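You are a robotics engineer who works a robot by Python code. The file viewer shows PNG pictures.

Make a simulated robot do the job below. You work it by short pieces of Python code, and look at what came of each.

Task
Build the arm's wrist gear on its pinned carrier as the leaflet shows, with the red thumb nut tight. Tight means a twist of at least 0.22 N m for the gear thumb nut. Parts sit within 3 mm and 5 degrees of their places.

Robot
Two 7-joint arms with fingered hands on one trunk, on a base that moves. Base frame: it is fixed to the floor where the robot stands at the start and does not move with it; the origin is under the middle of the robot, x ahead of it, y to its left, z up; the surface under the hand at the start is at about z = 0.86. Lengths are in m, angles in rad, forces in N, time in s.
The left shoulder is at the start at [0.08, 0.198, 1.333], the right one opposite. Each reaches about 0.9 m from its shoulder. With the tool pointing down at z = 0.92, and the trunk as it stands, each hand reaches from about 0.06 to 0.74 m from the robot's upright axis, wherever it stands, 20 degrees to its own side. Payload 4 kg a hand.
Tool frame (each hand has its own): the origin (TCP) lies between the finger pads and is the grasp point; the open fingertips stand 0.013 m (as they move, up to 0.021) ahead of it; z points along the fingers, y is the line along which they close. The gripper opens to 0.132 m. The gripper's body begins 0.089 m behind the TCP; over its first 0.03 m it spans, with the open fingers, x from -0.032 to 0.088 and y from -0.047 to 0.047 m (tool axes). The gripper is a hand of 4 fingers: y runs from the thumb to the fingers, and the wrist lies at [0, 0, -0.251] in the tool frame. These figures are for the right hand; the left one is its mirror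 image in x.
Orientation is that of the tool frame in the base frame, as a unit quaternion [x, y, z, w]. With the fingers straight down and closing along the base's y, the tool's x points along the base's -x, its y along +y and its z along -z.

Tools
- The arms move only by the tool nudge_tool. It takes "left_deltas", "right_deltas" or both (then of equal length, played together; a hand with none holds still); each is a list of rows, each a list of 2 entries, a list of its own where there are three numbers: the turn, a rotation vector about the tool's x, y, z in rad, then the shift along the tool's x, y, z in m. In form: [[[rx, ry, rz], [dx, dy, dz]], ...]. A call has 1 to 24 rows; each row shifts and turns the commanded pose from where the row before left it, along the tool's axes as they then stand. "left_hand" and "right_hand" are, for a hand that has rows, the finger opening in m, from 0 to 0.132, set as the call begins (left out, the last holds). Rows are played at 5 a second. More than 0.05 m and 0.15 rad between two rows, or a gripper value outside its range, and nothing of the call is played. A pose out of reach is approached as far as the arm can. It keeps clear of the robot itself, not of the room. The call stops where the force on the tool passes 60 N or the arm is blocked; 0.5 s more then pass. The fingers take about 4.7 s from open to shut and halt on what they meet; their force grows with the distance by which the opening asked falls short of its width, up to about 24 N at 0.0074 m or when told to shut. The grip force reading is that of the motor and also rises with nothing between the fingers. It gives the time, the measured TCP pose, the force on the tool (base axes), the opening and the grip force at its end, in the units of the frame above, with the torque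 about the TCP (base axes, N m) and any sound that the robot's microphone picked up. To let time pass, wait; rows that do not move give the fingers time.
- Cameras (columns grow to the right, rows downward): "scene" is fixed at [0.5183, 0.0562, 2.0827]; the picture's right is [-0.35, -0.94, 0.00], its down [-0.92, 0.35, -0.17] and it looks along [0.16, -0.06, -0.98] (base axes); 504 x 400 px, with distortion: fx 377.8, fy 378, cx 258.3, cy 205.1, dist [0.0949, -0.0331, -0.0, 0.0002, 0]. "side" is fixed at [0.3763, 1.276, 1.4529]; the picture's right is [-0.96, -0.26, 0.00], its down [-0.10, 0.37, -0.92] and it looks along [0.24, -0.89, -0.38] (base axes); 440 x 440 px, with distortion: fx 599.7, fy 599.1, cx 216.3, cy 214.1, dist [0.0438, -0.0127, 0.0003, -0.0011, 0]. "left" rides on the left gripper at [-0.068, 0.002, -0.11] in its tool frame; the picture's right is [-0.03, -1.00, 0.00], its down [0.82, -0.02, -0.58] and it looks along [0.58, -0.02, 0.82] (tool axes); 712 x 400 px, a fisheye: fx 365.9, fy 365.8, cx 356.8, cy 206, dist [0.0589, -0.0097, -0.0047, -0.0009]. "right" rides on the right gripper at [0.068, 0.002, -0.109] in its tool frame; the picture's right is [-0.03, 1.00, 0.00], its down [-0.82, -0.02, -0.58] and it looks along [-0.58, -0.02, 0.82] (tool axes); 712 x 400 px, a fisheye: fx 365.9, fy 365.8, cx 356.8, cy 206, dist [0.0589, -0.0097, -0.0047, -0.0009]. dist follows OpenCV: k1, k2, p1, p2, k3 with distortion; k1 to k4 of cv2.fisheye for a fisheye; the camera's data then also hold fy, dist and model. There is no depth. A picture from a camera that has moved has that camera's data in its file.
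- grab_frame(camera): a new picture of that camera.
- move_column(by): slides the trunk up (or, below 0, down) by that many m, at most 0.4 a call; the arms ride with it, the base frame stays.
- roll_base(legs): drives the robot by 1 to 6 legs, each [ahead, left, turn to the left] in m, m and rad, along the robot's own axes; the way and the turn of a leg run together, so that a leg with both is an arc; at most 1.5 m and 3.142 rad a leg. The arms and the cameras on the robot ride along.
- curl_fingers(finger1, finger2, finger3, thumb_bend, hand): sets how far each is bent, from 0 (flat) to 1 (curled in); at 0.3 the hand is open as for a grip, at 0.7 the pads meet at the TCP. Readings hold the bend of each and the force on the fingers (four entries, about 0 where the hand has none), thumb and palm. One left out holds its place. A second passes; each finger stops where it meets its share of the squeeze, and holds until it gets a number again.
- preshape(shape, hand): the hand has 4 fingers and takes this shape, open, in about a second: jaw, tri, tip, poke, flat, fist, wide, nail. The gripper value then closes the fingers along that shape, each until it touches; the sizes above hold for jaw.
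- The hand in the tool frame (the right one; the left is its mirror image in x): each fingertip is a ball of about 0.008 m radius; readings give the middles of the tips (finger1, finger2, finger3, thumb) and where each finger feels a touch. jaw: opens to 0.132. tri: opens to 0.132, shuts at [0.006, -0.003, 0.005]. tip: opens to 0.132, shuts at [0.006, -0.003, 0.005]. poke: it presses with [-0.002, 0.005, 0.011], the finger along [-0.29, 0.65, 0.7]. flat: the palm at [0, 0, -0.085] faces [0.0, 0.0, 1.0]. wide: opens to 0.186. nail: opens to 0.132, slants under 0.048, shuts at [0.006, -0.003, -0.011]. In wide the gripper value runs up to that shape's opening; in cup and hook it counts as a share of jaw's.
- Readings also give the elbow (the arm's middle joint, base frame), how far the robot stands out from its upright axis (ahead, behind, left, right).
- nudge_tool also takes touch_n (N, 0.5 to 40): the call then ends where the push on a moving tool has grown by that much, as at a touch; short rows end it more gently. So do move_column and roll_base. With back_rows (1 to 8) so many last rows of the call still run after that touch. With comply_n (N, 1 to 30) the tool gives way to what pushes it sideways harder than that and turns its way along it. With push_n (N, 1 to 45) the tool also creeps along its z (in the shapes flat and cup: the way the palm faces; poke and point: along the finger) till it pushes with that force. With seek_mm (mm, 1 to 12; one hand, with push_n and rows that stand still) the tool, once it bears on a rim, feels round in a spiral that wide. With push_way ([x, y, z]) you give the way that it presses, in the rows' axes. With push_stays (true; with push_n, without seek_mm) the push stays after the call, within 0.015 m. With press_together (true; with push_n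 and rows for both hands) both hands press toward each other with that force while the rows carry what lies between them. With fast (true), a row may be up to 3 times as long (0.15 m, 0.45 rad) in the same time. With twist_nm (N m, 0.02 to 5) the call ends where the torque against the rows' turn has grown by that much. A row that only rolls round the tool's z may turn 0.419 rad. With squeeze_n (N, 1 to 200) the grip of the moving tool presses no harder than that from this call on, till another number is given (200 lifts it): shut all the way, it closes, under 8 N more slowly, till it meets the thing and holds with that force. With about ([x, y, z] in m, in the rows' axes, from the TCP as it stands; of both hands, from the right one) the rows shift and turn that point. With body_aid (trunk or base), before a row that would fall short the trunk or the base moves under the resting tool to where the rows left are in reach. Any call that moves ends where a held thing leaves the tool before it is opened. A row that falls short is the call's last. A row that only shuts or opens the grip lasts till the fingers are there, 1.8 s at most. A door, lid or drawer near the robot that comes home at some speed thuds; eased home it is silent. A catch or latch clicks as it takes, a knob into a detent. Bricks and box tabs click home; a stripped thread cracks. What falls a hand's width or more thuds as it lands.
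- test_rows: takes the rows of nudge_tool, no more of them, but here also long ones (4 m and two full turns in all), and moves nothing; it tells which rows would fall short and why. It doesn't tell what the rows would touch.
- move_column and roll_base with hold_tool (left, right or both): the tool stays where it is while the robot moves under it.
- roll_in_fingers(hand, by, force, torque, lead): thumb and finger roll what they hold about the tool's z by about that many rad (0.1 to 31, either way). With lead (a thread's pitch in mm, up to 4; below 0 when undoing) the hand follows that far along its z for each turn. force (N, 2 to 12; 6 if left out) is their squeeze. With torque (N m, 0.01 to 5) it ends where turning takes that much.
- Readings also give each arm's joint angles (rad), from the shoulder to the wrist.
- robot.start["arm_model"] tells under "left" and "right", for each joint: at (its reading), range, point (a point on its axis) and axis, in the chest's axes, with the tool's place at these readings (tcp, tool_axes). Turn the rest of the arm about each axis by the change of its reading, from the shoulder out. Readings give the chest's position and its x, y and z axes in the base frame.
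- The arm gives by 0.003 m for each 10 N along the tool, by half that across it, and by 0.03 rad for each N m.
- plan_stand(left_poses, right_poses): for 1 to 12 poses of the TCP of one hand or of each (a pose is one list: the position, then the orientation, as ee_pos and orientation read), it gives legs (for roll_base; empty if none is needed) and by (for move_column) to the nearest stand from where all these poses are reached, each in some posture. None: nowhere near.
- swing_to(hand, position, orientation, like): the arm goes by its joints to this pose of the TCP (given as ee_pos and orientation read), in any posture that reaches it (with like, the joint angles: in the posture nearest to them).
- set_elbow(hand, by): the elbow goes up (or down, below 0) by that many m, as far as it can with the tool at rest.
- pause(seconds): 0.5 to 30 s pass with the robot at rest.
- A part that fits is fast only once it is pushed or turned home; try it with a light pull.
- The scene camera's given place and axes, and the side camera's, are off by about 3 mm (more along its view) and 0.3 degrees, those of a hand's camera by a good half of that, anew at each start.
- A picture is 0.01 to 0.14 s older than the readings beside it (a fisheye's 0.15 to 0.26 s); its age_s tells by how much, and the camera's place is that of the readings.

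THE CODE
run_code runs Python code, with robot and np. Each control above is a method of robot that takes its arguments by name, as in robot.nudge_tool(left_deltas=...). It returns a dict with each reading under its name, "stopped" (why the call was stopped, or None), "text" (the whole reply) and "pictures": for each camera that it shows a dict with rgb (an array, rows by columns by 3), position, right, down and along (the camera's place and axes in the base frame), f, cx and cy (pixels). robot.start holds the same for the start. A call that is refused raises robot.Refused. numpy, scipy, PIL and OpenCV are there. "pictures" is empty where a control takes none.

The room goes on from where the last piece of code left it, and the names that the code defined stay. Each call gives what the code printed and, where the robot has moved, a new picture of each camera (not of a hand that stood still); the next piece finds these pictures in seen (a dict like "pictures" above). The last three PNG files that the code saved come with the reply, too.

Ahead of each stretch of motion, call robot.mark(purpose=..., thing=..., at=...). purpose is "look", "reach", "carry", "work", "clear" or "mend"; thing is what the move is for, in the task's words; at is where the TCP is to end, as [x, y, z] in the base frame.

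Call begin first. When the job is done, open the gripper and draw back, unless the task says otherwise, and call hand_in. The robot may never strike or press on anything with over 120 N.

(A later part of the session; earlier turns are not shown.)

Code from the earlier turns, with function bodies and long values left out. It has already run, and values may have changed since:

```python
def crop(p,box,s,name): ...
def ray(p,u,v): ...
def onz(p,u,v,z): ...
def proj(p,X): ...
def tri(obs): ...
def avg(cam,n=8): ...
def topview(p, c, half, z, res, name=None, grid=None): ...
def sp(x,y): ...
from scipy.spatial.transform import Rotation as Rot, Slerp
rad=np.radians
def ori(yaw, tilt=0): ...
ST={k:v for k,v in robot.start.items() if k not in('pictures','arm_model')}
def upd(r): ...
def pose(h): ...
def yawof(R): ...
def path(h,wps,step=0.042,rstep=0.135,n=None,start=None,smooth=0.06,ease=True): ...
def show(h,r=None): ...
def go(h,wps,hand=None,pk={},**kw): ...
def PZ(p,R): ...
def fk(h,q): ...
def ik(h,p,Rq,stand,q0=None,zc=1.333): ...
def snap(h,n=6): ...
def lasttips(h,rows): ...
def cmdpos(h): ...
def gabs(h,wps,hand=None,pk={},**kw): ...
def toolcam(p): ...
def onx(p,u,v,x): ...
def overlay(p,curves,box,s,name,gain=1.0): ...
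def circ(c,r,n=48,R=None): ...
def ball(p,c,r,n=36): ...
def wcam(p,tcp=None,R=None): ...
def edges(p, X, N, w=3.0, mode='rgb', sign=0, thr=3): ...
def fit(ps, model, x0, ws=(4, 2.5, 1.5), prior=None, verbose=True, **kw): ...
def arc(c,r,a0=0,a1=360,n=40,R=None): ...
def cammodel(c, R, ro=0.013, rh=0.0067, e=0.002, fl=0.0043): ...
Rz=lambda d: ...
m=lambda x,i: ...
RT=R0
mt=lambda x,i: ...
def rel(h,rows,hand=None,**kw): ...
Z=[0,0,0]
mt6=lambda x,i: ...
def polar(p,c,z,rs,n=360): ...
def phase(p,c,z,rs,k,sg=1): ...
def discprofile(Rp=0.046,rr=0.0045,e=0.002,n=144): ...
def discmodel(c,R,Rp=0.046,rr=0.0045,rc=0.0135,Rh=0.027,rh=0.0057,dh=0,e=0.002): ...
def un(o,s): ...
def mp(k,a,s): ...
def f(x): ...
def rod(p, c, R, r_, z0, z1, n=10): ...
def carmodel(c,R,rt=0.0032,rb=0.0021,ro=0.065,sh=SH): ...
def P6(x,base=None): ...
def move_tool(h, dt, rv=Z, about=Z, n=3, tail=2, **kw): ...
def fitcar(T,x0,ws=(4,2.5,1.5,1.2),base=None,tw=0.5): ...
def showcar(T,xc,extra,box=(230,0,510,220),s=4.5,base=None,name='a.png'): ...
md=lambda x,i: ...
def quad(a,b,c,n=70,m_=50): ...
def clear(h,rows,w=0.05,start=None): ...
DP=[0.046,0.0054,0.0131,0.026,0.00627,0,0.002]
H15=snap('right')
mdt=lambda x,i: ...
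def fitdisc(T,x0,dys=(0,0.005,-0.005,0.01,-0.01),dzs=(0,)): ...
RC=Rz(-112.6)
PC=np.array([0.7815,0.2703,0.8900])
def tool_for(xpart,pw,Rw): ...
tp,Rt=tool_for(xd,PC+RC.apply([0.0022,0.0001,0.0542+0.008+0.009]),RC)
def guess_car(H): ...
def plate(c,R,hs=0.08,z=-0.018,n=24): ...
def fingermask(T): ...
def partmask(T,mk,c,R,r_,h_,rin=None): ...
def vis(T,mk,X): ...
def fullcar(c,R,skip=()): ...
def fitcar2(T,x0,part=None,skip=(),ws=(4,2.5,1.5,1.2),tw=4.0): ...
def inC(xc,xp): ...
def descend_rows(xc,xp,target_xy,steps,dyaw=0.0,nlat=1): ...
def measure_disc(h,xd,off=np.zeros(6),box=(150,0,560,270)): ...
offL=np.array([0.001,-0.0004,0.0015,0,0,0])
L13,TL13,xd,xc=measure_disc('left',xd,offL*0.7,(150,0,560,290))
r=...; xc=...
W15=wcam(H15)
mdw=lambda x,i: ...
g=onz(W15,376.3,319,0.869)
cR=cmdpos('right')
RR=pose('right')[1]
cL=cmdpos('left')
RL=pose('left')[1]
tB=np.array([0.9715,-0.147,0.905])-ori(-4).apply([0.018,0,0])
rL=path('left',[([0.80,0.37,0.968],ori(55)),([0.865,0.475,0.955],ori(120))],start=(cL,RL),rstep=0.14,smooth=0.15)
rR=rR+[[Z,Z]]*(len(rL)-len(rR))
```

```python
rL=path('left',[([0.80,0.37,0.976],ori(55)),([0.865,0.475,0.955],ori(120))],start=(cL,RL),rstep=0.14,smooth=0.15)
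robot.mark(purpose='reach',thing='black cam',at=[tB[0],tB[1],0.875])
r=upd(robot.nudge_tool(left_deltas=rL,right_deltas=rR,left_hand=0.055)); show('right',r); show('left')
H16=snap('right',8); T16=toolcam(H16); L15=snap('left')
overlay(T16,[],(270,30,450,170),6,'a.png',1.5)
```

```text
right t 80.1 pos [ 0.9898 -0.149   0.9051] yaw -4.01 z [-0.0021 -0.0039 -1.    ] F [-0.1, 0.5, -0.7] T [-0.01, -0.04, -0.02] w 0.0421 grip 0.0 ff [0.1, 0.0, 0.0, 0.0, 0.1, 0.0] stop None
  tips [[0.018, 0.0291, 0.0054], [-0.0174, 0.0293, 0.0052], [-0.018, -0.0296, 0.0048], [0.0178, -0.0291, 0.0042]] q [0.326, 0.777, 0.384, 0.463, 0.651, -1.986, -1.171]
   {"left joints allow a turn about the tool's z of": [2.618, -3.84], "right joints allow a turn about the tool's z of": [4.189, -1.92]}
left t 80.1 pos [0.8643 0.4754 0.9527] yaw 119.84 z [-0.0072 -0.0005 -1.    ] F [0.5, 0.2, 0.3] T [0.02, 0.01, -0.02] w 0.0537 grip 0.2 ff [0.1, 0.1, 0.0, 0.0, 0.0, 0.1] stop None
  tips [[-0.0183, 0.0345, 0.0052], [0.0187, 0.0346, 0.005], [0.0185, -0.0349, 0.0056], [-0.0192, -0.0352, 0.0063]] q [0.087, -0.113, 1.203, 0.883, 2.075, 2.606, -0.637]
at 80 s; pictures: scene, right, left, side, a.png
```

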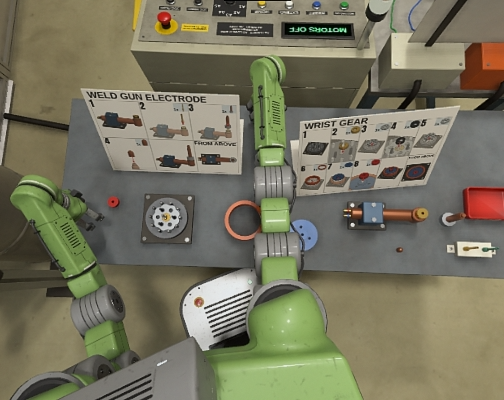

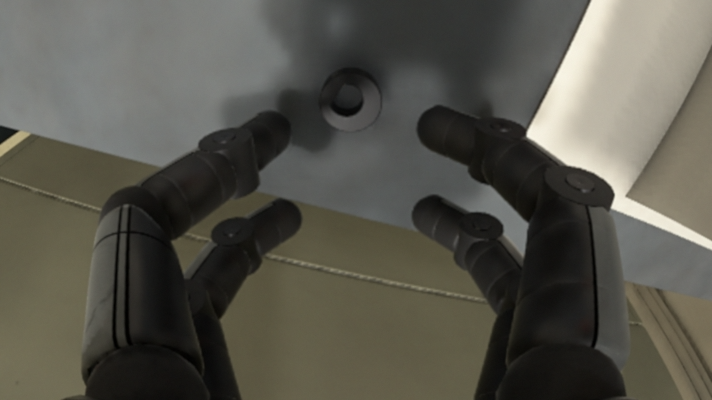

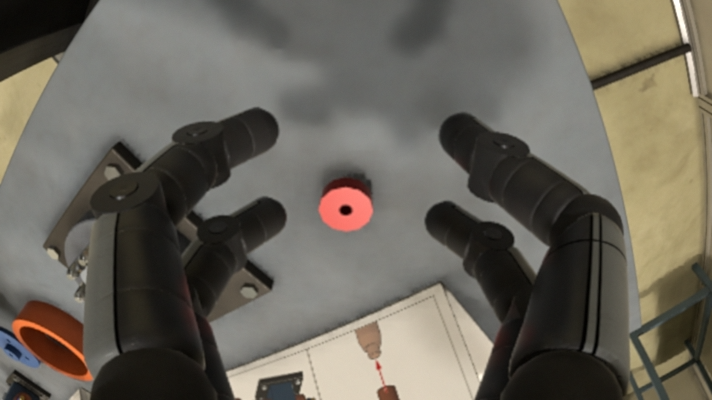

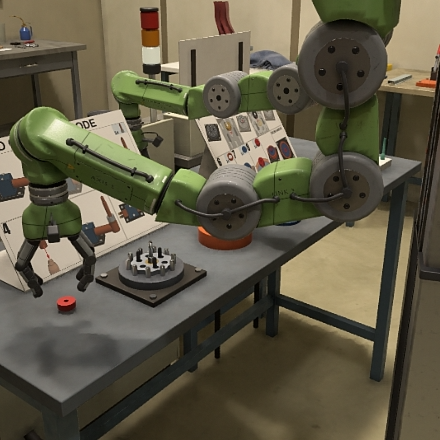

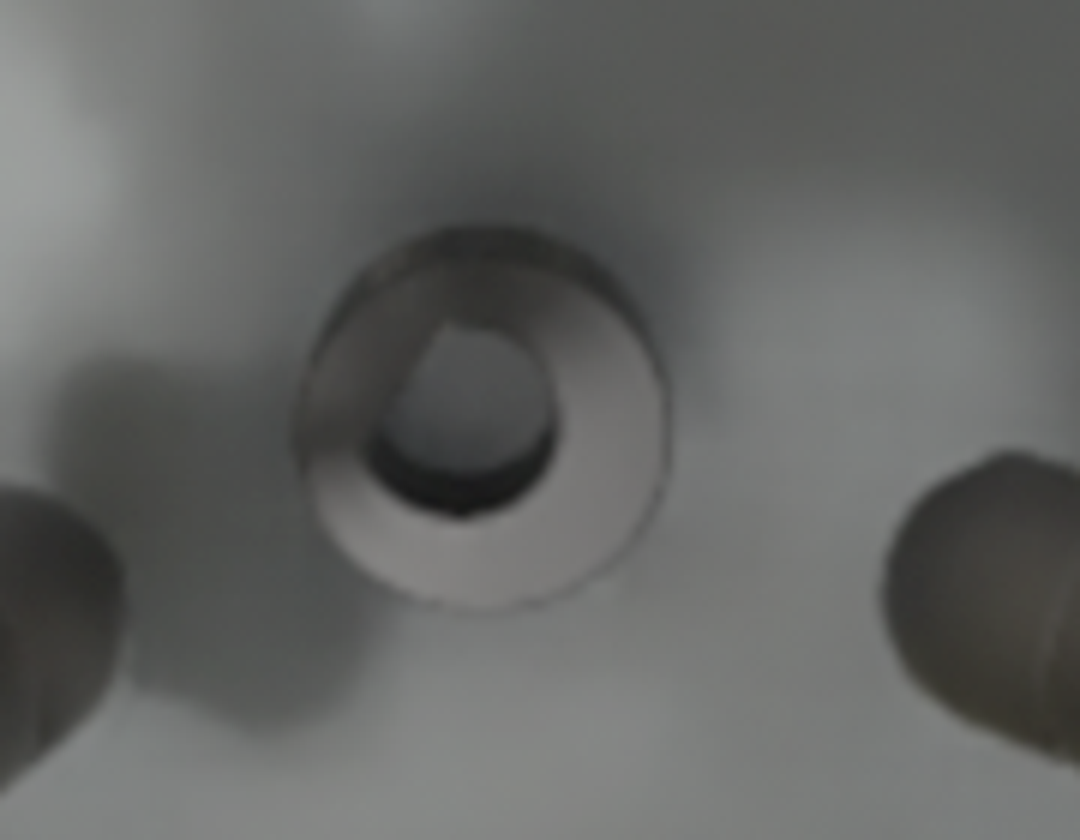

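```python
def mb(x,i):
    c_,R_=P6(x); cm=cammodel(c_,R_,0.0128,0.0069,-0.002,0.0044)
    Rb=Rot.from_rotvec([rad(x[4]),rad(x[5]),0])*RT
    return cm+[(*arc(c_+R_.apply([0,0,-0.009]),0.0129,135,225,14,R=Rb),{})]
o_,d_=ray(T16,350.3,102); g=o_+d_*(0.0355-o_[2])/d_[2]
xk=fit([T16],mb,[*g,-122,0,0],ws=(2.5,1.5,1.2),thr=1.2,prior=lambda x:[x[4]*3,x[5]*3,(x[2]-0.0355)/0.001])
overlay(T16,[c[0] for c in mb(xk,0)],(290,45,410,150),8,'a.png',1.7)
if abs(xk[0]-0.018)<0.005 and abs(xk[1])<0.005 and abs(xk[3]+120)<8:
    Rr=Rot.from_rotvec([0,0,-rad(xk[3]+120)]); t_end=np.array(xk[:3])-Rr.apply([0.0177,0,0.011])
    rows=path('right',[(t_end*[1,1,0.5],Rr),(t_end,Rr)],n=4,start=(np.zeros(3),Rot.identity()))+[[Z,Z]]*2
    r=rel('right',rows)
    H17=snap('right',8); T17=toolcam(H17)
    xk=fit([T17],mb,[0.0177,0,0.011,-120,0,0],ws=(4,2.5,1.5,1.2),thr=1.2,prior=lambda x:[x[4]*3,x[5]*3,(x[2]-0.011)/0.001])
    overlay(T17,[c[0] for c in mb(xk,0)],(250,55,460,190),6,'b.png',1.9)
```

```text
fit n 107 med 0.28 inl 0.76 [0.01706, -0.00129, 0.03667, -121.79041, 0.00355, 1.5227]
right t 81.3 pos [ 0.99   -0.1511  0.8793] yaw -5.73 z [-0.0001 -0.002  -1.    ] F [0.2, 0.3, 0.2] T [0.01, -0.05, -0.04] w 0.0421 grip 0.2 ff [0.0, 0.0, 0.0, 0.1, 0.1, 0.0] stop None
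  tips [[0.018, 0.0291, 0.0054], [-0.0174, 0.0293, 0.0052], [-0.018, -0.0296, 0.0048], [0.0178, -0.0291, 0.0042]] q [0.33, 0.824, 0.286, 0.44, 0.595, -1.874, -1.197]
   {'left_mean force': [-0.29, -0.26, -0.24], 'right_mean force': [0.07, 0.03, -0.45], "right joints allow a turn about the tool's z of": [4.189, -1.745]}
fit n 110 med 0.22 inl 0.85 [0.01885, 0.00044, 0.00964, -124.08562, -0.01782, 0.03262]
at 81 s; pictures: scene, right, side, a.png, b.png
```

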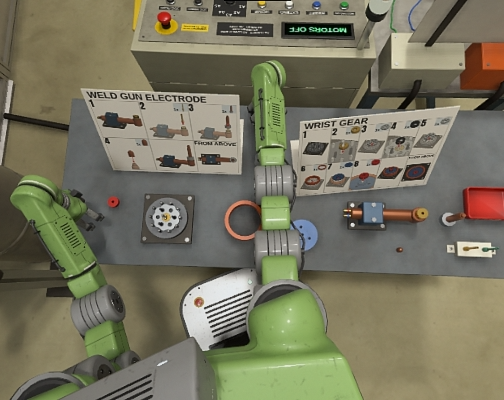

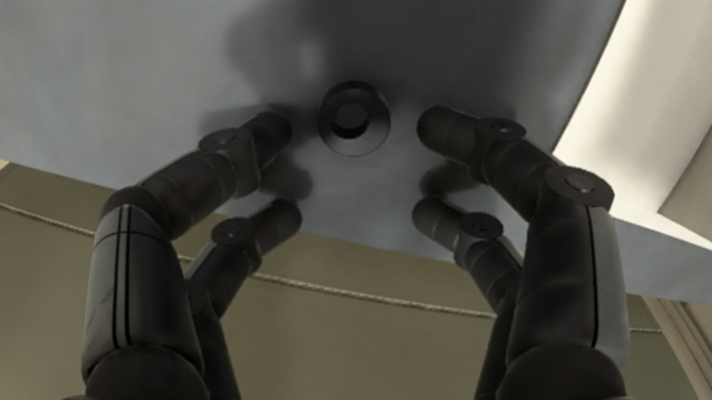

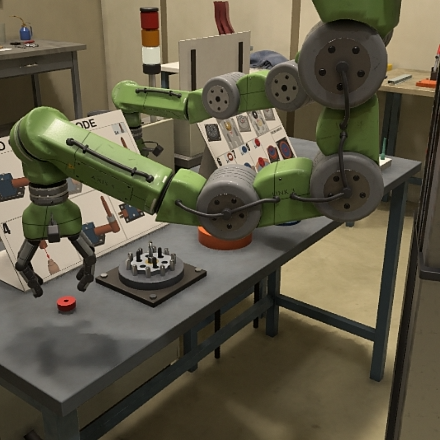

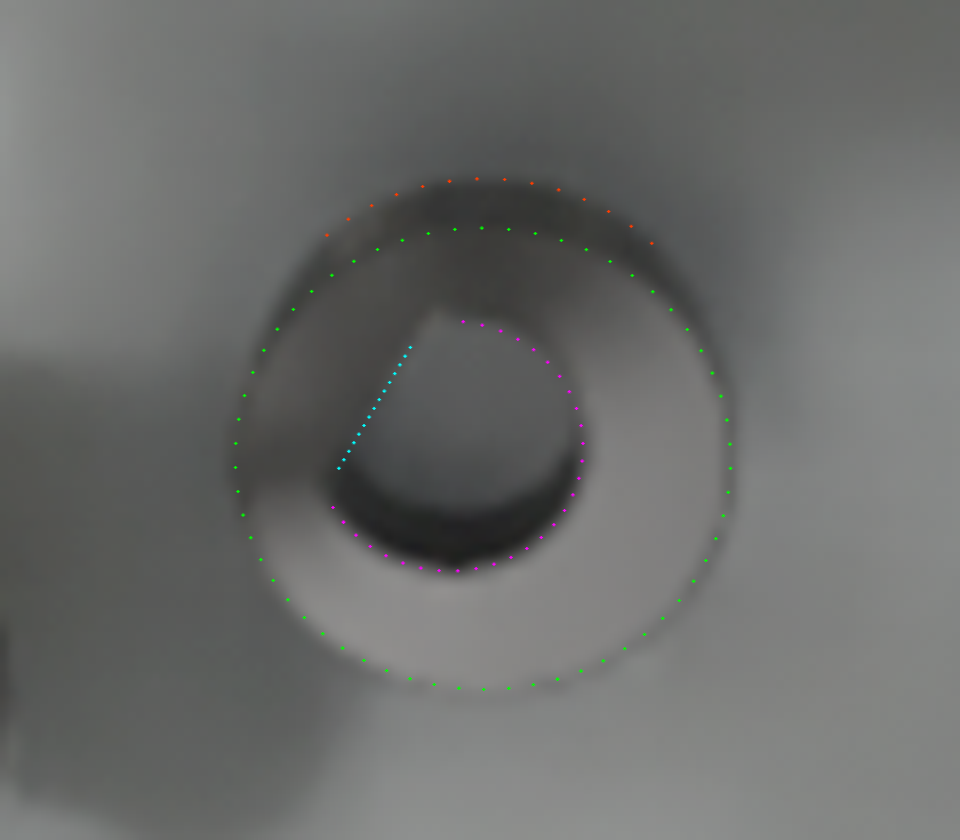

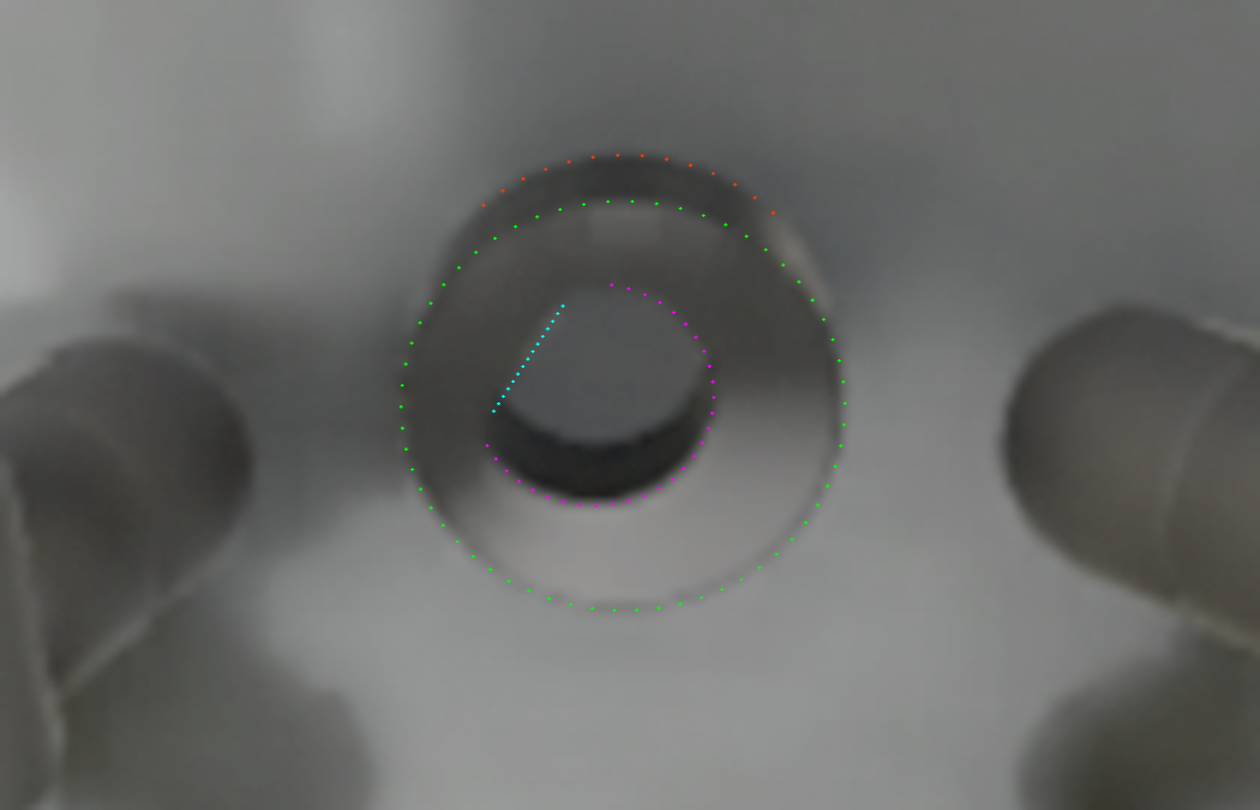

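```python
r=move_tool('right',[0.0011,0.0003,0.0041],[0,0,rad(2)],[0.0177,0,0],n=3,tail=1,squeeze_n=14)
r=upd(robot.curl_fingers(finger1=0.74,thumb_bend=0.74,hand='right')); show('right',r); print(ST['right_bend'])
r=upd(robot.pause(seconds=0.5)); show('right',r)
H18=snap('right',8); T18=toolcam(H18)
pr=lambda x:[x[4]*0.7,x[5]*0.7]
xk=fit([T18],mb,[0.0177,0.001,0.0075,-120,0,0],ws=(5,4,2.5,1.5,1.2),thr=1.2,prior=pr)
overlay(T18,[c[0] for c in mb(xk,0)],(250,55,460,190),6,'b.png',1.9)
```

```text
right t 82.2 pos [ 0.9897 -0.1488  0.8753] yaw -7.45 z [-0.0043 -0.0037 -1.    ] F [0.1, 0.3, 0.8] T [0.0, -0.01, 0.03] w 0.0421 grip 0.1 ff [0.1, 0.0, 0.0, 0.1, 0.0, 0.1] stop None
  tips [[0.018, 0.0291, 0.0054], [-0.0174, 0.0293, 0.0052], [-0.018, -0.0296, 0.0048], [0.0178, -0.0291, 0.0042]] q [0.328, 0.829, 0.274, 0.431, 0.588, -1.859, -1.175]
   {"right joints allow a turn about the tool's z of": [4.189, -1.745]}
right t 83.5 pos [ 0.9896 -0.1494  0.8771] yaw -7.45 z [-0.0021 -0.0019 -1.    ] F [-0.8, -0.5, 1.7] T [0.01, 0.03, 0.0] w 0.0214 grip 7.5 ff [7.1, 0.1, 0.1, 0.0, 7.5, 0.1] stop None
  tips [[0.0176, 0.0256, 0.0054], [-0.0174, 0.0293, 0.0052], [-0.018, -0.0296, 0.0048], [0.0182, -0.0113, 0.0065]] q [0.328, 0.831, 0.274, 0.431, 0.588, -1.861, -1.175]
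   {'left_mean force': [-0.15, -0.06, -0.03], 'right_mean force': [-0.11, -0.24, 0.32], 'right_touch': [[0.018, 0.0197, 0.0063], None, None, [0.018, -0.0049, 0.0055]]}
[0.59, 0.57, 0.57, 0.69]
right t 84.0 pos [ 0.9895 -0.1493  0.8771] yaw -7.45 z [-0.0041 -0.0017 -1.    ] F [-0.2, -0.5, 0.9] T [0.02, 0.04, 0.01] w 0.0212 grip 7.2 ff [7.1, 0.0, 0.0, 0.1, 7.2, 0.1] stop None
  tips [[0.0176, 0.0256, 0.0054], [-0.0174, 0.0293, 0.0052], [-0.018, -0.0296, 0.0048], [0.0182, -0.0113, 0.0065]] q [0.328, 0.831, 0.274, 0.431, 0.588, -1.861, -1.175]
   {'left_mean force': [-0.25, -0.05, 0.45], 'right_mean force': [-0.04, -0.39, 1.33], 'right_touch': [[0.0183, 0.0196, 0.0063], None, None, [0.0189, -0.0057, 0.0058]]}
fit n 32 med 0.27 inl 0.69 [0.01801, 0.00072, 0.00709, 272.69032, -0.06072, -0.19531]
at 84 s; pictures: scene, right, side, b.png
```

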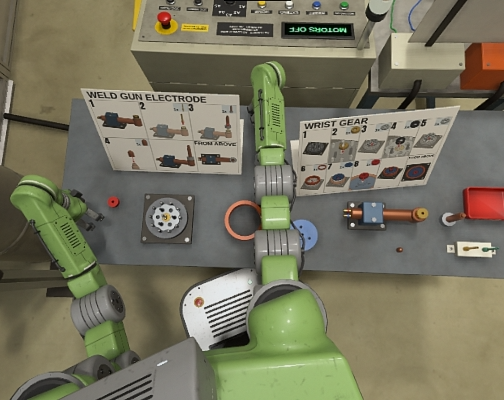

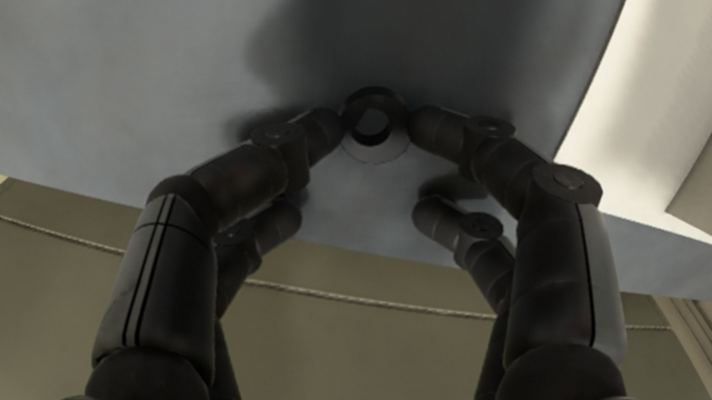

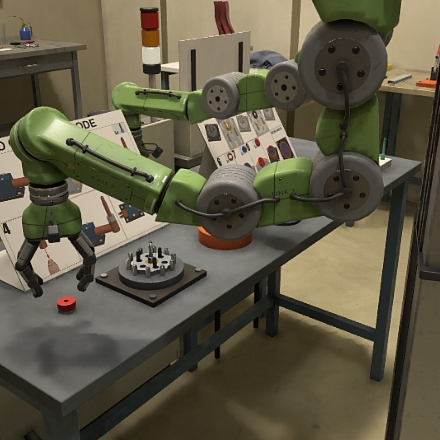

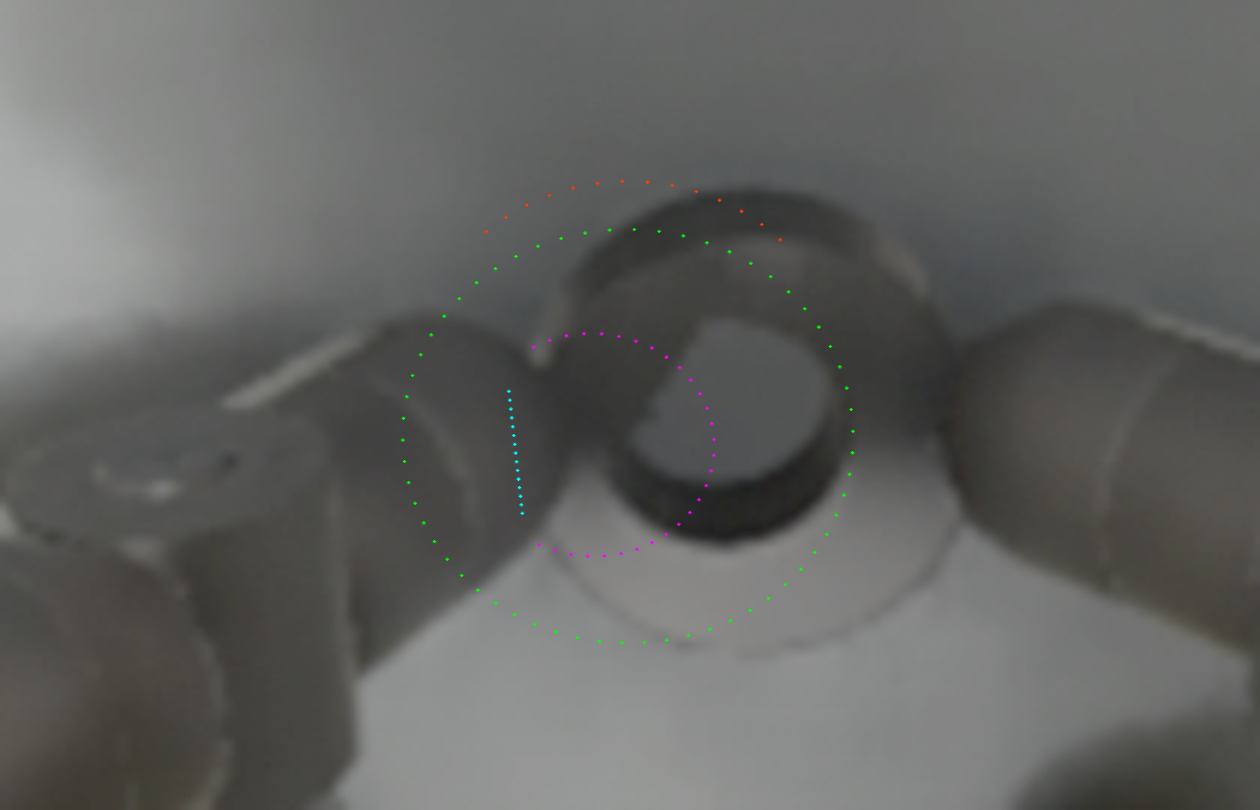

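```python
def mb2(x,i):
    out=mb(x,i); X,N,o=out[0]; k=abs(N[:,1])<0.85; out[0]=(X[k],N[k],o); return out
xk=fit([T18],mb2,[0.0175,0.008,0.007,-120,0,0],ws=(3,2.5,1.5,1.2),thr=1.2,prior=pr)
robot.mark(purpose='carry',thing='black cam',at=[0.801,0.267,0.915])
r=rel('right',[[Z,[0,0,-0.002]],[Z,[0,0,-0.004]],[Z,[0,0,-0.006]],[Z,[0,0,-0.004]],[Z,Z]])
H19=snap('right',8); T19=toolcam(H19)
xk=fit([T19],mb2,xk,ws=(3,2.5,1.5,1.2),thr=1.2,prior=pr)
overlay(T19,[c[0] for c in mb2(xk,0)],(270,55,480,190),6,'b.png',1.9)
tp,Rt=tool_for(np.r_[xk[:4],0,0],PC+RC.apply([-0.0013,0,0.0542+0.009+0.008]),RC)
cR=cmdpos('right'); RR=pose('right')[1]
rows=path('right',[([0.95,-0.133,0.915],ori(-13)),([0.86,-0.098,0.935],ori(-19)),([0.785,-0.062,0.955],ori(-18)),([0.76,0.06,0.972],ori(-8)),(tp,Rt)],start=(cR,RR),step=0.032,smooth=0.05)
print(tp,yawof(Rt),len(rows)); clear('right',rows,0.042); print(robot.test_rows(right_deltas=rows+[[Z,[0,0,0.054]]])['text'])
```

```text
Traceback (most recent call last):
  File "code54", line 4, in <module>
    xk=fit([T18],mb2,[0.0175,0.008,0.007,-120,0,0],ws=(3,2.5,1.5,1.2),thr=1.2,prior=pr)
  File "code11", line 26, in fit
    s=least_squares(f,x,loss='cauchy',f_scale=0.35,x_scale='jac'); x=s.x
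  File "code11", line 23, in f
    out=[np.sum((proj(p,X)-e)*n,1)[ok] for i,p in enumerate(ps) for (X,N,o),(e,n,ok) in zip(model(x,i),E[i])]
                 ~~~~~~~~~^~
ValueError: operands could not be broadcast together with shapes (40,2) (38,2)
at 84 s; pictures: none, as the robot has not moved
```

```python
KM=abs(mb([0,0,0,-120,0,0],0)[0][1][:,1])<0.85
def mb2(x,i):
    out=mb(x,i); X,N,o=out[0]; out[0]=(X[KM],N[KM],o); return out
xk=fit([T18],mb2,[0.0175,0.008,0.007,-120,0,0],ws=(3,2.5,1.5,1.2),thr=1.2,prior=pr)
robot.mark(purpose='carry',thing='black cam',at=[0.801,0.267,0.915])
r=rel('right',[[Z,[0,0,-0.002]],[Z,[0,0,-0.004]],[Z,[0,0,-0.006]],[Z,[0,0,-0.004]],[Z,Z]])
H19=snap('right',8); T19=toolcam(H19)
xk=fit([T19],mb2,xk,ws=(3,2.5,1.5,1.2),thr=1.2,prior=pr)
overlay(T19,[c[0] for c in mb2(xk,0)],(270,55,480,190),6,'b.png',1.9)
tp,Rt=tool_for(np.r_[xk[:4],0,0],PC+RC.apply([-0.0013,0,0.0542+0.009+0.008]),RC)
cR=cmdpos('right'); RR=pose('right')[1]
rows=path('right',[([0.95,-0.133,0.915],ori(-13)),([0.86,-0.098,0.935],ori(-19)),([0.785,-0.062,0.955],ori(-18)),([0.76,0.06,0.972],ori(-8)),(tp,Rt)],start=(cR,RR),step=0.032,smooth=0.05)
print(tp,yawof(Rt),len(rows)); clear('right',rows,0.042); print(robot.test_rows(right_deltas=rows+[[Z,[0,0,0.054]]])['text'])
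```

```text
fit n 94 med 0.22 inl 0.87 [0.0182, 0.00769, 0.00463, -124.41521, 0.06267, -0.40273]
right t 85.2 pos [ 0.9886 -0.1508  0.8925] yaw -7.45 z [-0.0023 -0.0039 -1.    ] F [0.6, -0.2, -0.3] T [0.01, -0.04, -0.02] w 0.0212 grip 6.7 ff [6.4, 0.0, 0.1, 0.1, 6.6, 0.1] stop None
  tips [[0.0176, 0.0256, 0.0054], [-0.0174, 0.0293, 0.0052], [-0.018, -0.0296, 0.0048], [0.0182, -0.0113, 0.0065]] q [0.33, 0.791, 0.349, 0.445, 0.621, -1.929, -1.141]
   {'right_touch': [[0.0182, 0.02, 0.0069], None, None, [0.0182, -0.0045, 0.0057]], "right joints allow a turn about the tool's z of": [4.189, -1.92]}
fit n 94 med 0.18 inl 0.85 [0.01833, 0.00788, 0.00514, -125.09781, 2.00377, -0.31436]
[0.8016 0.2678 0.9663] 12.497807043153571 19
33fo 33wr 27bo 25bo 22fi 27fi 39fi 50fi 63fi 81fi 89fi 99fi 106fi 110fi 114fi 118fi 122fi 126fi 128fi
every row is in reach
right fingertips at the last pose, as now bent (base frame): [[0.781, 0.29, 0.907], [0.816, 0.301, 0.908], [0.828, 0.244, 0.908], [0.789, 0.254, 0.907]]
at 85 s; pictures: scene, right, side, b.png
```

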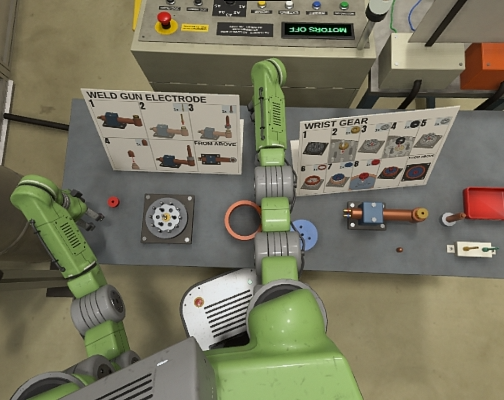

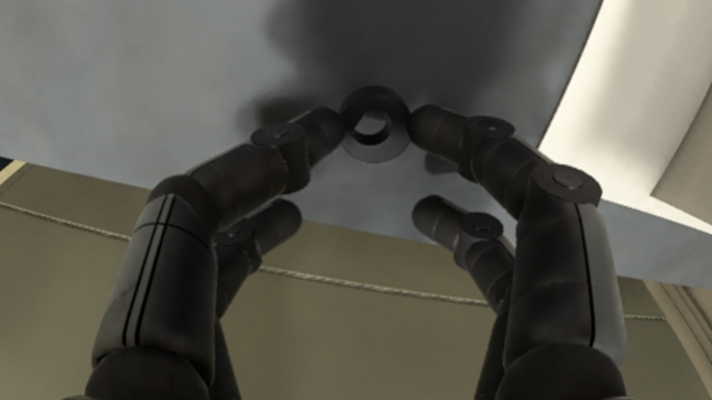

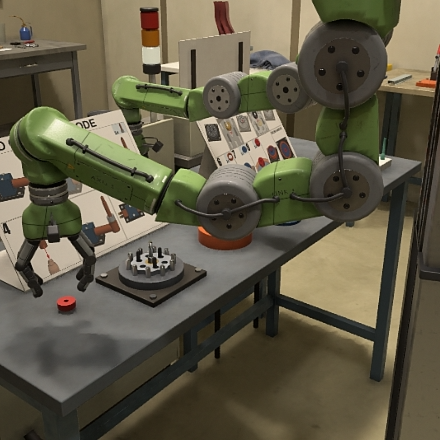

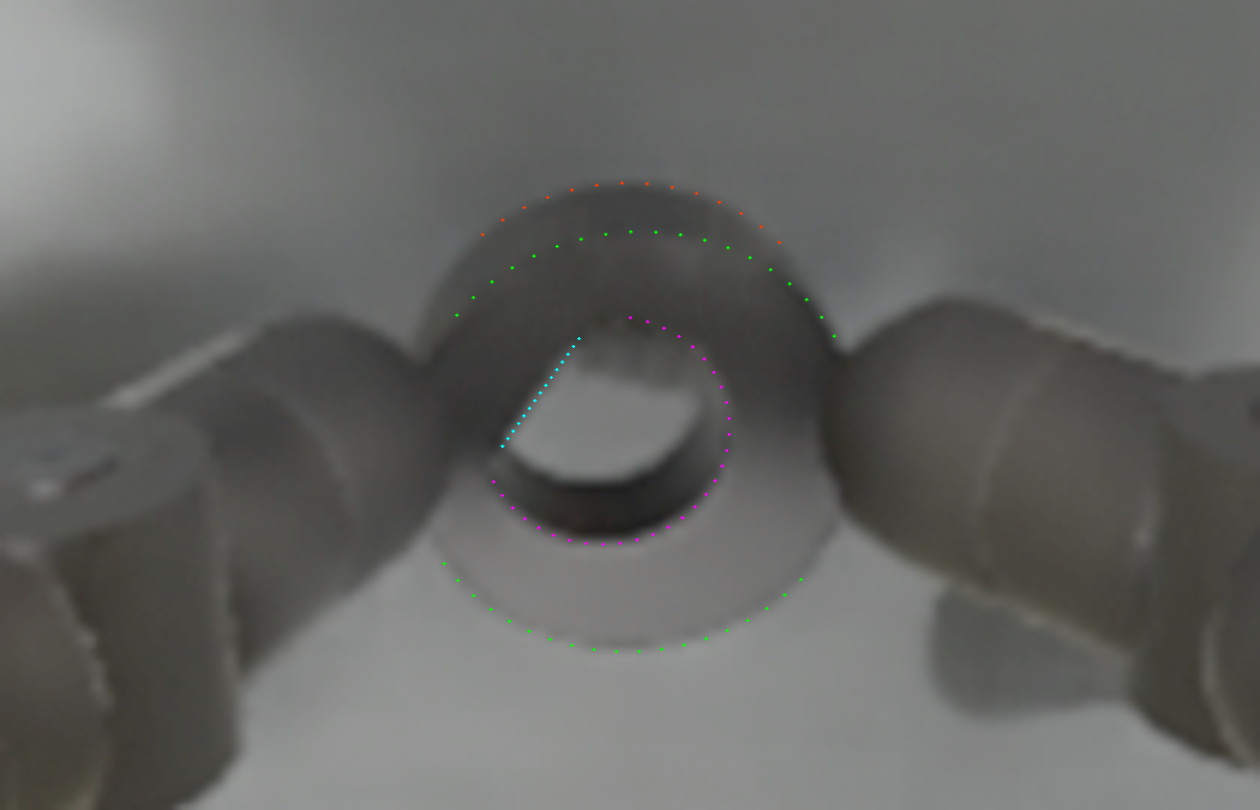

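```python
tp,Rt=tool_for(np.r_[xk[:3],-123.5,0,0],PC+RC.apply([-0.0013,0,0.0542+0.009+0.008]),RC)
rows=path('right',[([0.95,-0.133,0.915],ori(-13)),([0.86,-0.098,0.935],ori(-19)),([0.785,-0.062,0.955],ori(-18)),([0.76,0.06,0.972],ori(-8)),(tp,Rt)],start=(cR,RR),step=0.032,smooth=0.05)
r=rel('right',rows+[[Z,Z]]*2)
def measure_cam(xk,box=(220,0,530,230)):
    H=snap('right',8); T=toolcam(H); g=guess_car(H)
    xk=fit([T],mb2,xk,ws=(2.5,1.5,1.2),thr=1.2,prior=pr)
    xc=fitcar2(T,g,(*P6(xk),0.0135,0.009,0.004),ws=(6,4,2.5,1.5,1.2)); print('cam in carrier',inC(xc,xk),'off',xc-g)
    overlay(T,[T['carpts'],np.vstack([c[0] for c in mb2(xk,0)])],box,4.3,'a.png',1.5); return H,T,xk,xc
H20,T20,xk,xc=measure_cam(xk)
```

```text
right t 90.6 pos [0.8064 0.2672 0.9655] yaw 10.44 z [ 0.0018  0.0022 -1.    ] F [1.0, 0.3, -0.7] T [0.03, -0.03, -0.02] w 0.0212 grip 6.5 ff [6.2, 0.0, 0.0, 0.0, 6.5, 0.0] stop None
  tips [[0.0176, 0.0256, 0.0054], [-0.0174, 0.0293, 0.0052], [-0.018, -0.0296, 0.0048], [0.0182, -0.0113, 0.0065]] q [-0.536, -0.154, 1.346, 0.759, 1.009, -2.531, -0.208]
   {'left_mean force': [0.01, -0.14, -0.02], 'right_mean force': [0.2, 0.07, -0.39], 'right_touch': [[0.0185, 0.0198, 0.0072], None, None, [0.0182, -0.0048, 0.006]], "right joints allow a turn about the tool's z of": [3.316, -2.967]}
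fit n 91 med 0.26 inl 0.70 [0.01776, 0.00788, 0.00655, -123.4796, 1.68405, 0.29466]
fit n 174 med 0.19 inl 0.93 [0.02543, 0.00518, 0.07627, -123.11411, 0.2952, 0.17597]
cam in carrier (array([-0.006 ,  0.005 ,  0.0698]), array([ 0.6632, -1.226 , -0.3673])) off [ 0.0013 -0.0022  0.0008 -0.0734  0.1915  0.0514]
at 91 s; pictures: scene, right, side, a.png
```

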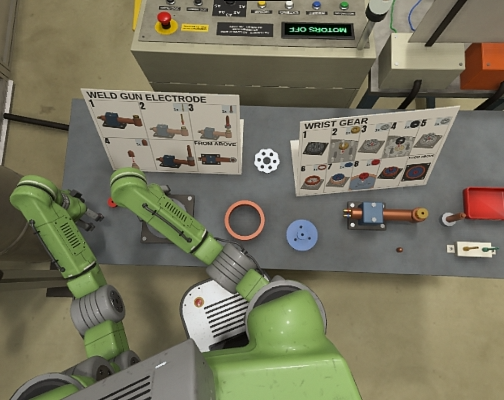

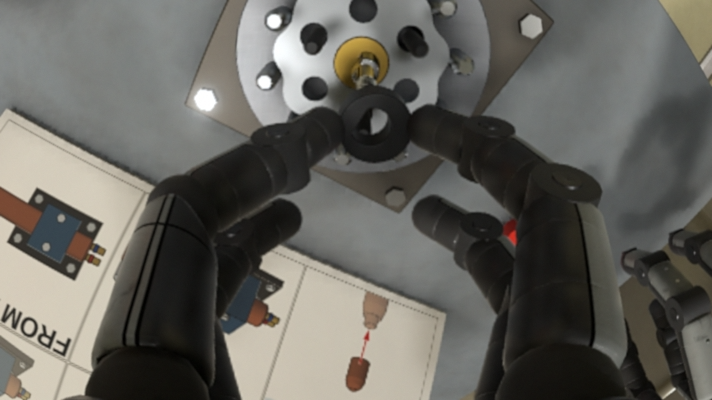

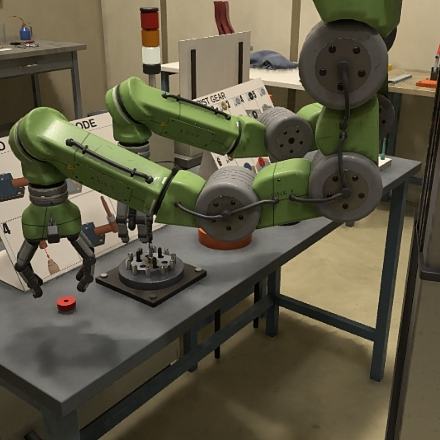

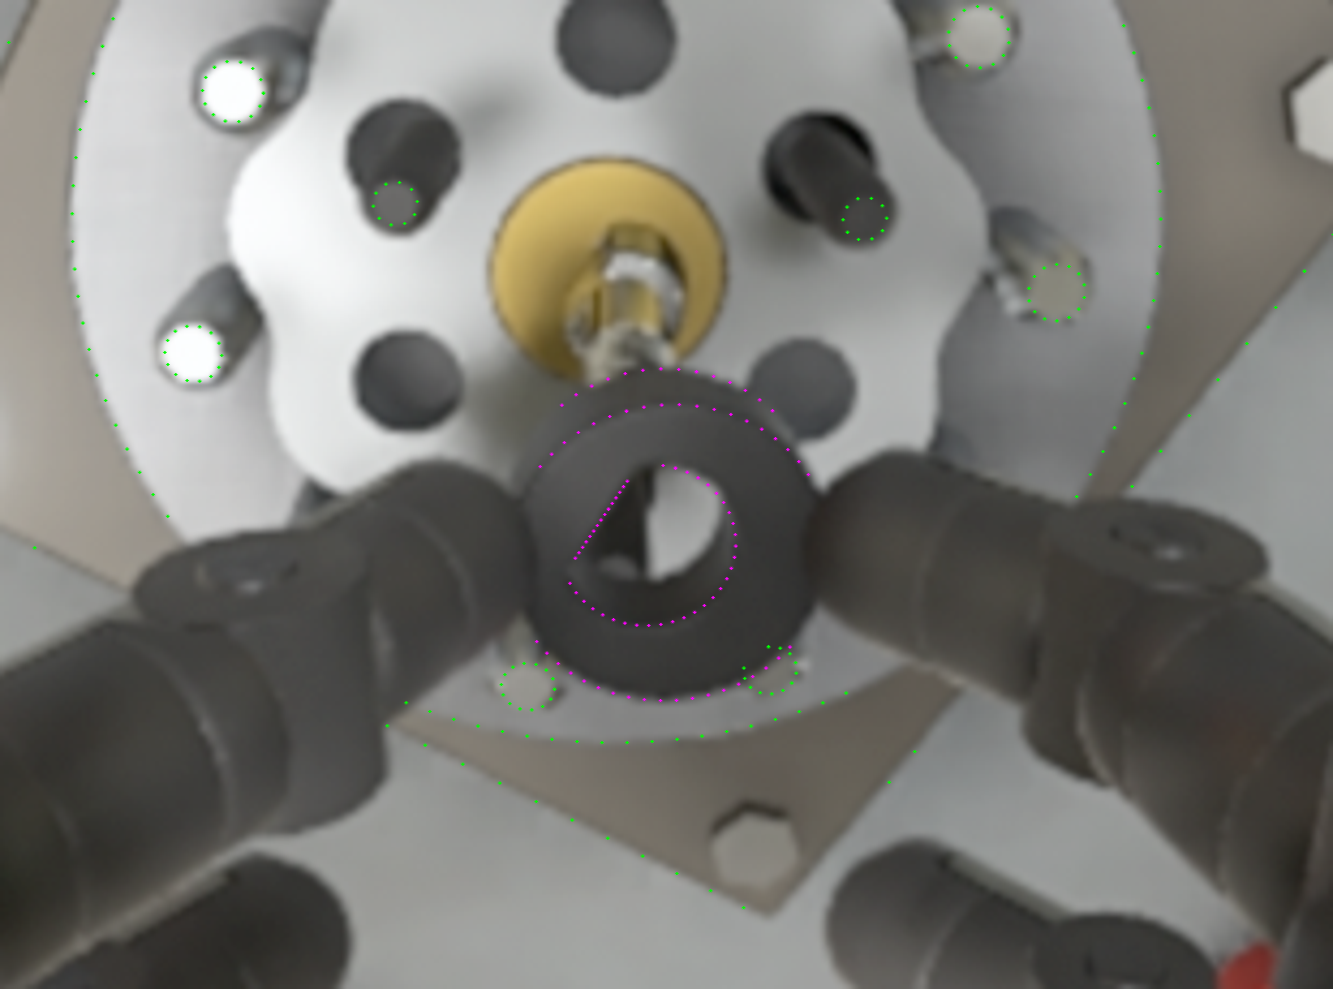

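```python
xk[:3]=[0.018,0.00788,0.006]
r=rel('right',descend_rows(xc,xk,[-0.0011,0.0],[0.0008]*3+[0.001]+[0.002]*4+[0.004]*5+[0.0035,0,0],nlat=3),touch_n=2.5)
H21,T21,xk,xc=measure_cam(xk,(200,0,540,250))
```

```text
right t 94.0 pos [0.798  0.266  0.9331] yaw 10.44 z [ 0.0018  0.0022 -1.    ] F [0.8, -0.4, -1.1] T [0.01, 0.0, -0.04] w 0.0212 grip 6.2 ff [6.4, 0.0, 0.1, 0.0, 6.4, 0.1] stop None
  tips [[0.0176, 0.0256, 0.0054], [-0.0174, 0.0293, 0.0052], [-0.018, -0.0296, 0.0048], [0.0175, -0.0106, 0.0067]] q [-0.539, -0.201, 1.267, 0.838, 0.935, -2.435, -0.276]
   {'left_mean force': [-0.58, 0.46, 0.06], 'right_mean force': [1.04, 0.28, -0.22], 'right_touch': [[0.018, 0.0205, 0.0061], None, None, [0.0182, -0.0046, 0.0058]], "right joints allow a turn about the tool's z of": [3.491, -2.967]}
fit n 71 med 0.16 inl 0.85 [0.01729, 0.00828, 0.00695, -127.37242, 3.55237, -0.86299]
fit n 189 med 0.21 inl 0.88 [0.01609, 0.00768, 0.04186, -122.99855, 0.27093, 0.11488]
cam in carrier (array([ 0.0003, -0.0013,  0.0349]), array([ 2.6907, -2.119 , -4.3782])) off [ 0.0005  0.0005 -0.0012  0.0422  0.1673 -0.0096]
at 94 s; pictures: scene, right, side, a.png
```

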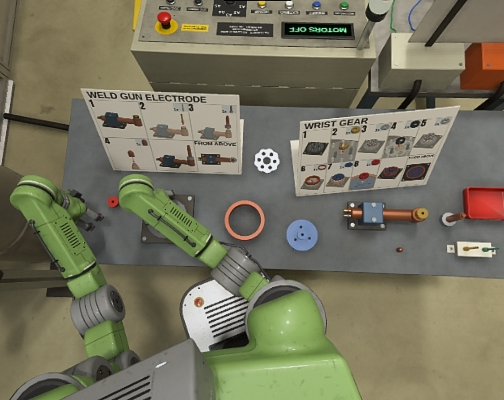

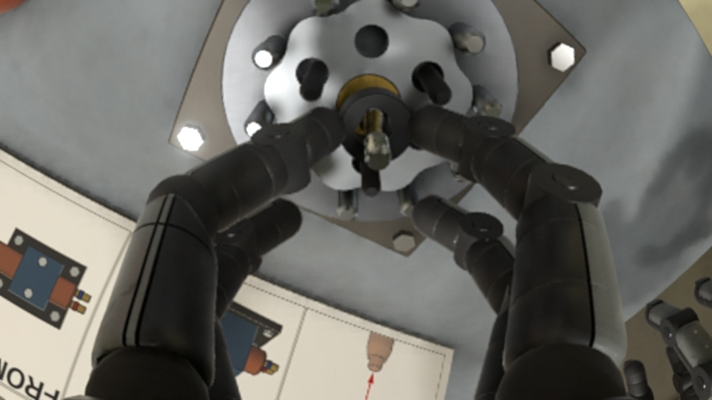

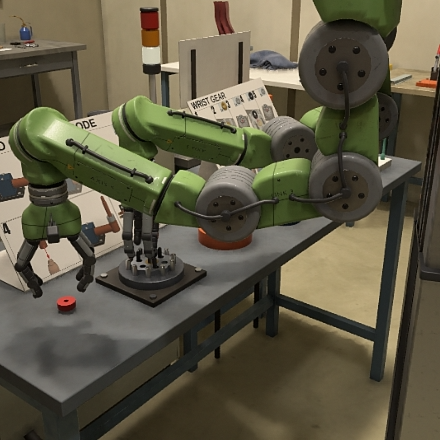

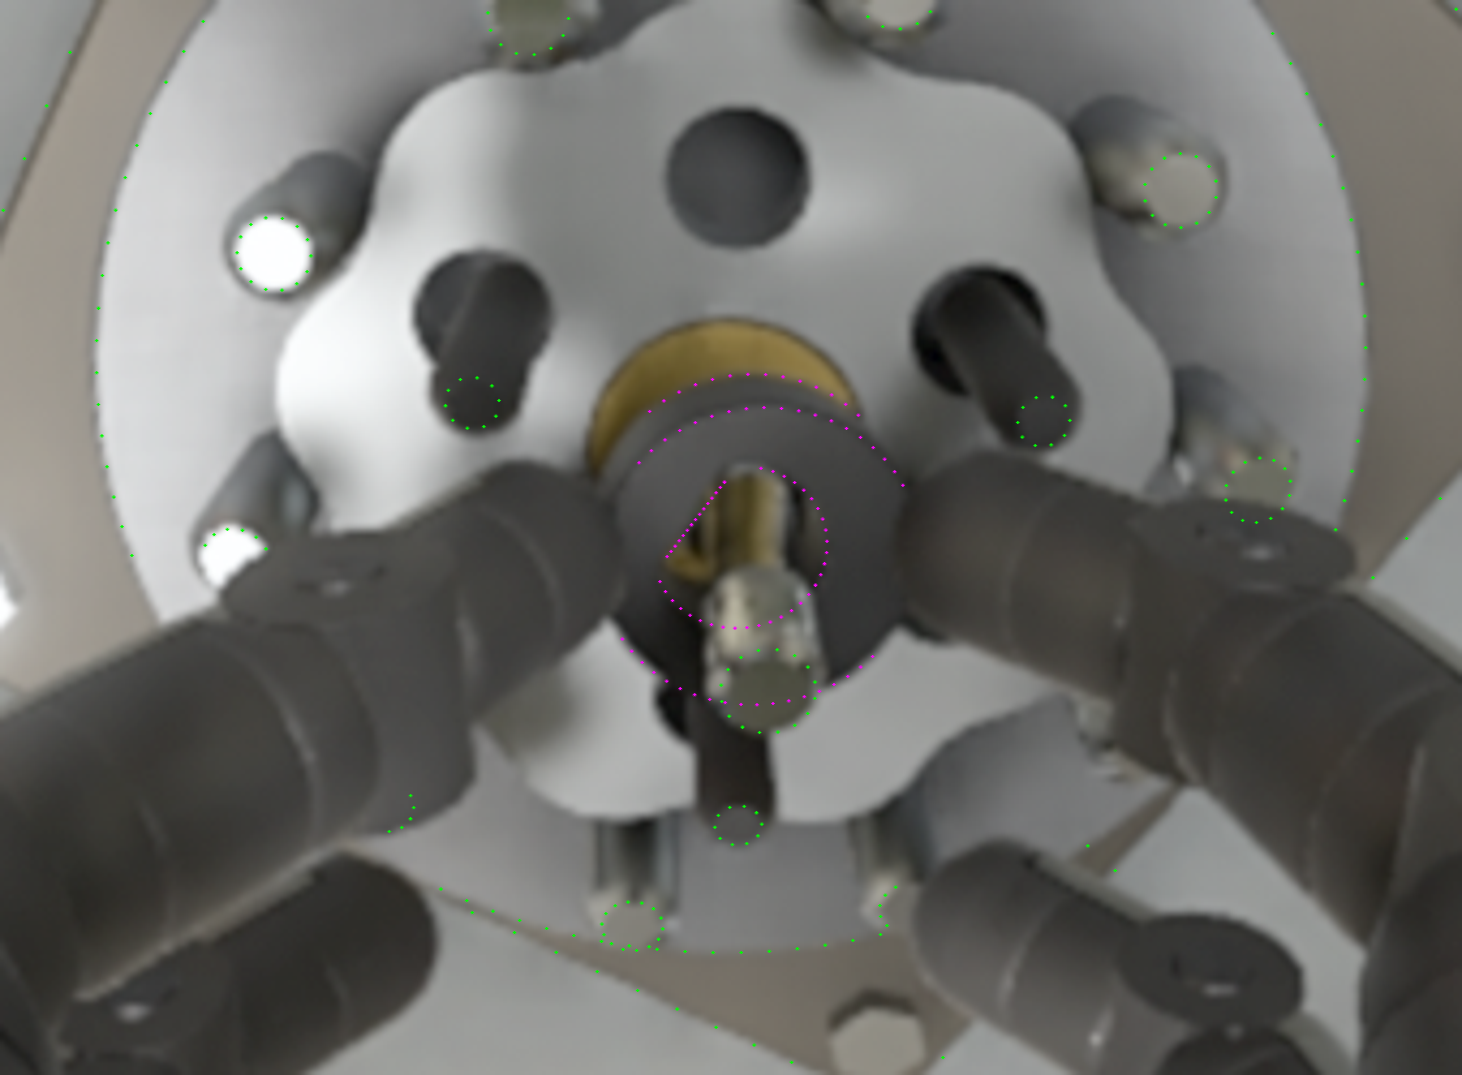

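```python
r=upd(robot.curl_fingers(finger2=0.34,finger3=0.39,hand='right')); show('right',r); print(ST['right_bend'])
xk2=np.array([0.0176,0.0082,0.0063,-125,2,0])
r=rel('right',descend_rows(xc,xk2,[-0.0018,-0.0001],[0.0007,0.0007,0,0],nlat=2))
H22,T22,xk,xc=measure_cam(xk2,(200,0,540,250))
```

```text
right t 95.2 pos [0.798  0.266  0.9331] yaw 10.44 z [ 0.0038  0.0024 -1.    ] F [0.5, 0.5, -0.4] T [0.03, -0.02, -0.01] w 0.0212 grip 6.6 ff [6.4, 0.0, 0.0, 0.0, 6.3, 0.1] stop None
  tips [[0.0176, 0.0256, 0.0054], [-0.018, 0.0558, 0.0062], [-0.0175, -0.0556, 0.0052], [0.0175, -0.0106, 0.0067]] q [-0.539, -0.202, 1.267, 0.838, 0.934, -2.435, -0.276]
   {'left_mean force': [-0.04, 0.15, 0.14], 'right_mean force': [0.9, 0.43, -0.28], 'right_touch': [[0.0176, 0.0213, 0.0082], None, None, [0.0177, -0.0051, 0.0059]]}
[0.59, 0.41, 0.41, 0.69]
right t 96.0 pos [0.7994 0.2679 0.9301] yaw 10.44 z [ 0.0018  0.0022 -1.    ] F [-0.1, -0.3, -0.3] T [-0.02, 0.0, 0.0] w 0.0215 grip 6.4 ff [6.2, 0.1, 0.0, 0.1, 6.6, 0.1] stop None
  tips [[0.0176, 0.0256, 0.0054], [-0.0187, 0.057, 0.0058], [-0.0175, -0.0556, 0.0052], [0.0185, -0.0113, 0.0061]] q [-0.541, -0.183, 1.253, 0.827, 0.929, -2.426, -0.281]
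   {'left_mean force': [0.05, -0.01, -0.17], 'right_mean force': [-0.09, -0.31, -0.65], 'right_touch': [[0.0177, 0.0207, 0.0075], None, None, [0.0173, -0.0054, 0.0057]], "right joints allow a turn about the tool's z of": [3.491, -2.967]}
fit n 84 med 0.23 inl 0.85 [0.01826, 0.00845, 0.00564, -112.78256, 8.1292, -0.79764]
fit n 200 med 0.22 inl 0.87 [0.01895, 0.00591, 0.0406, -123.12971, 0.25651, 0.13084]
cam in carrier (array([-0.0023, -0.0008,  0.035 ]), array([ 4.5167, -6.5277, 10.3196])) off [ 0.0017  0.0004  0.0005 -0.089   0.1528  0.0063]
at 96 s; pictures: scene, side, a.png
```

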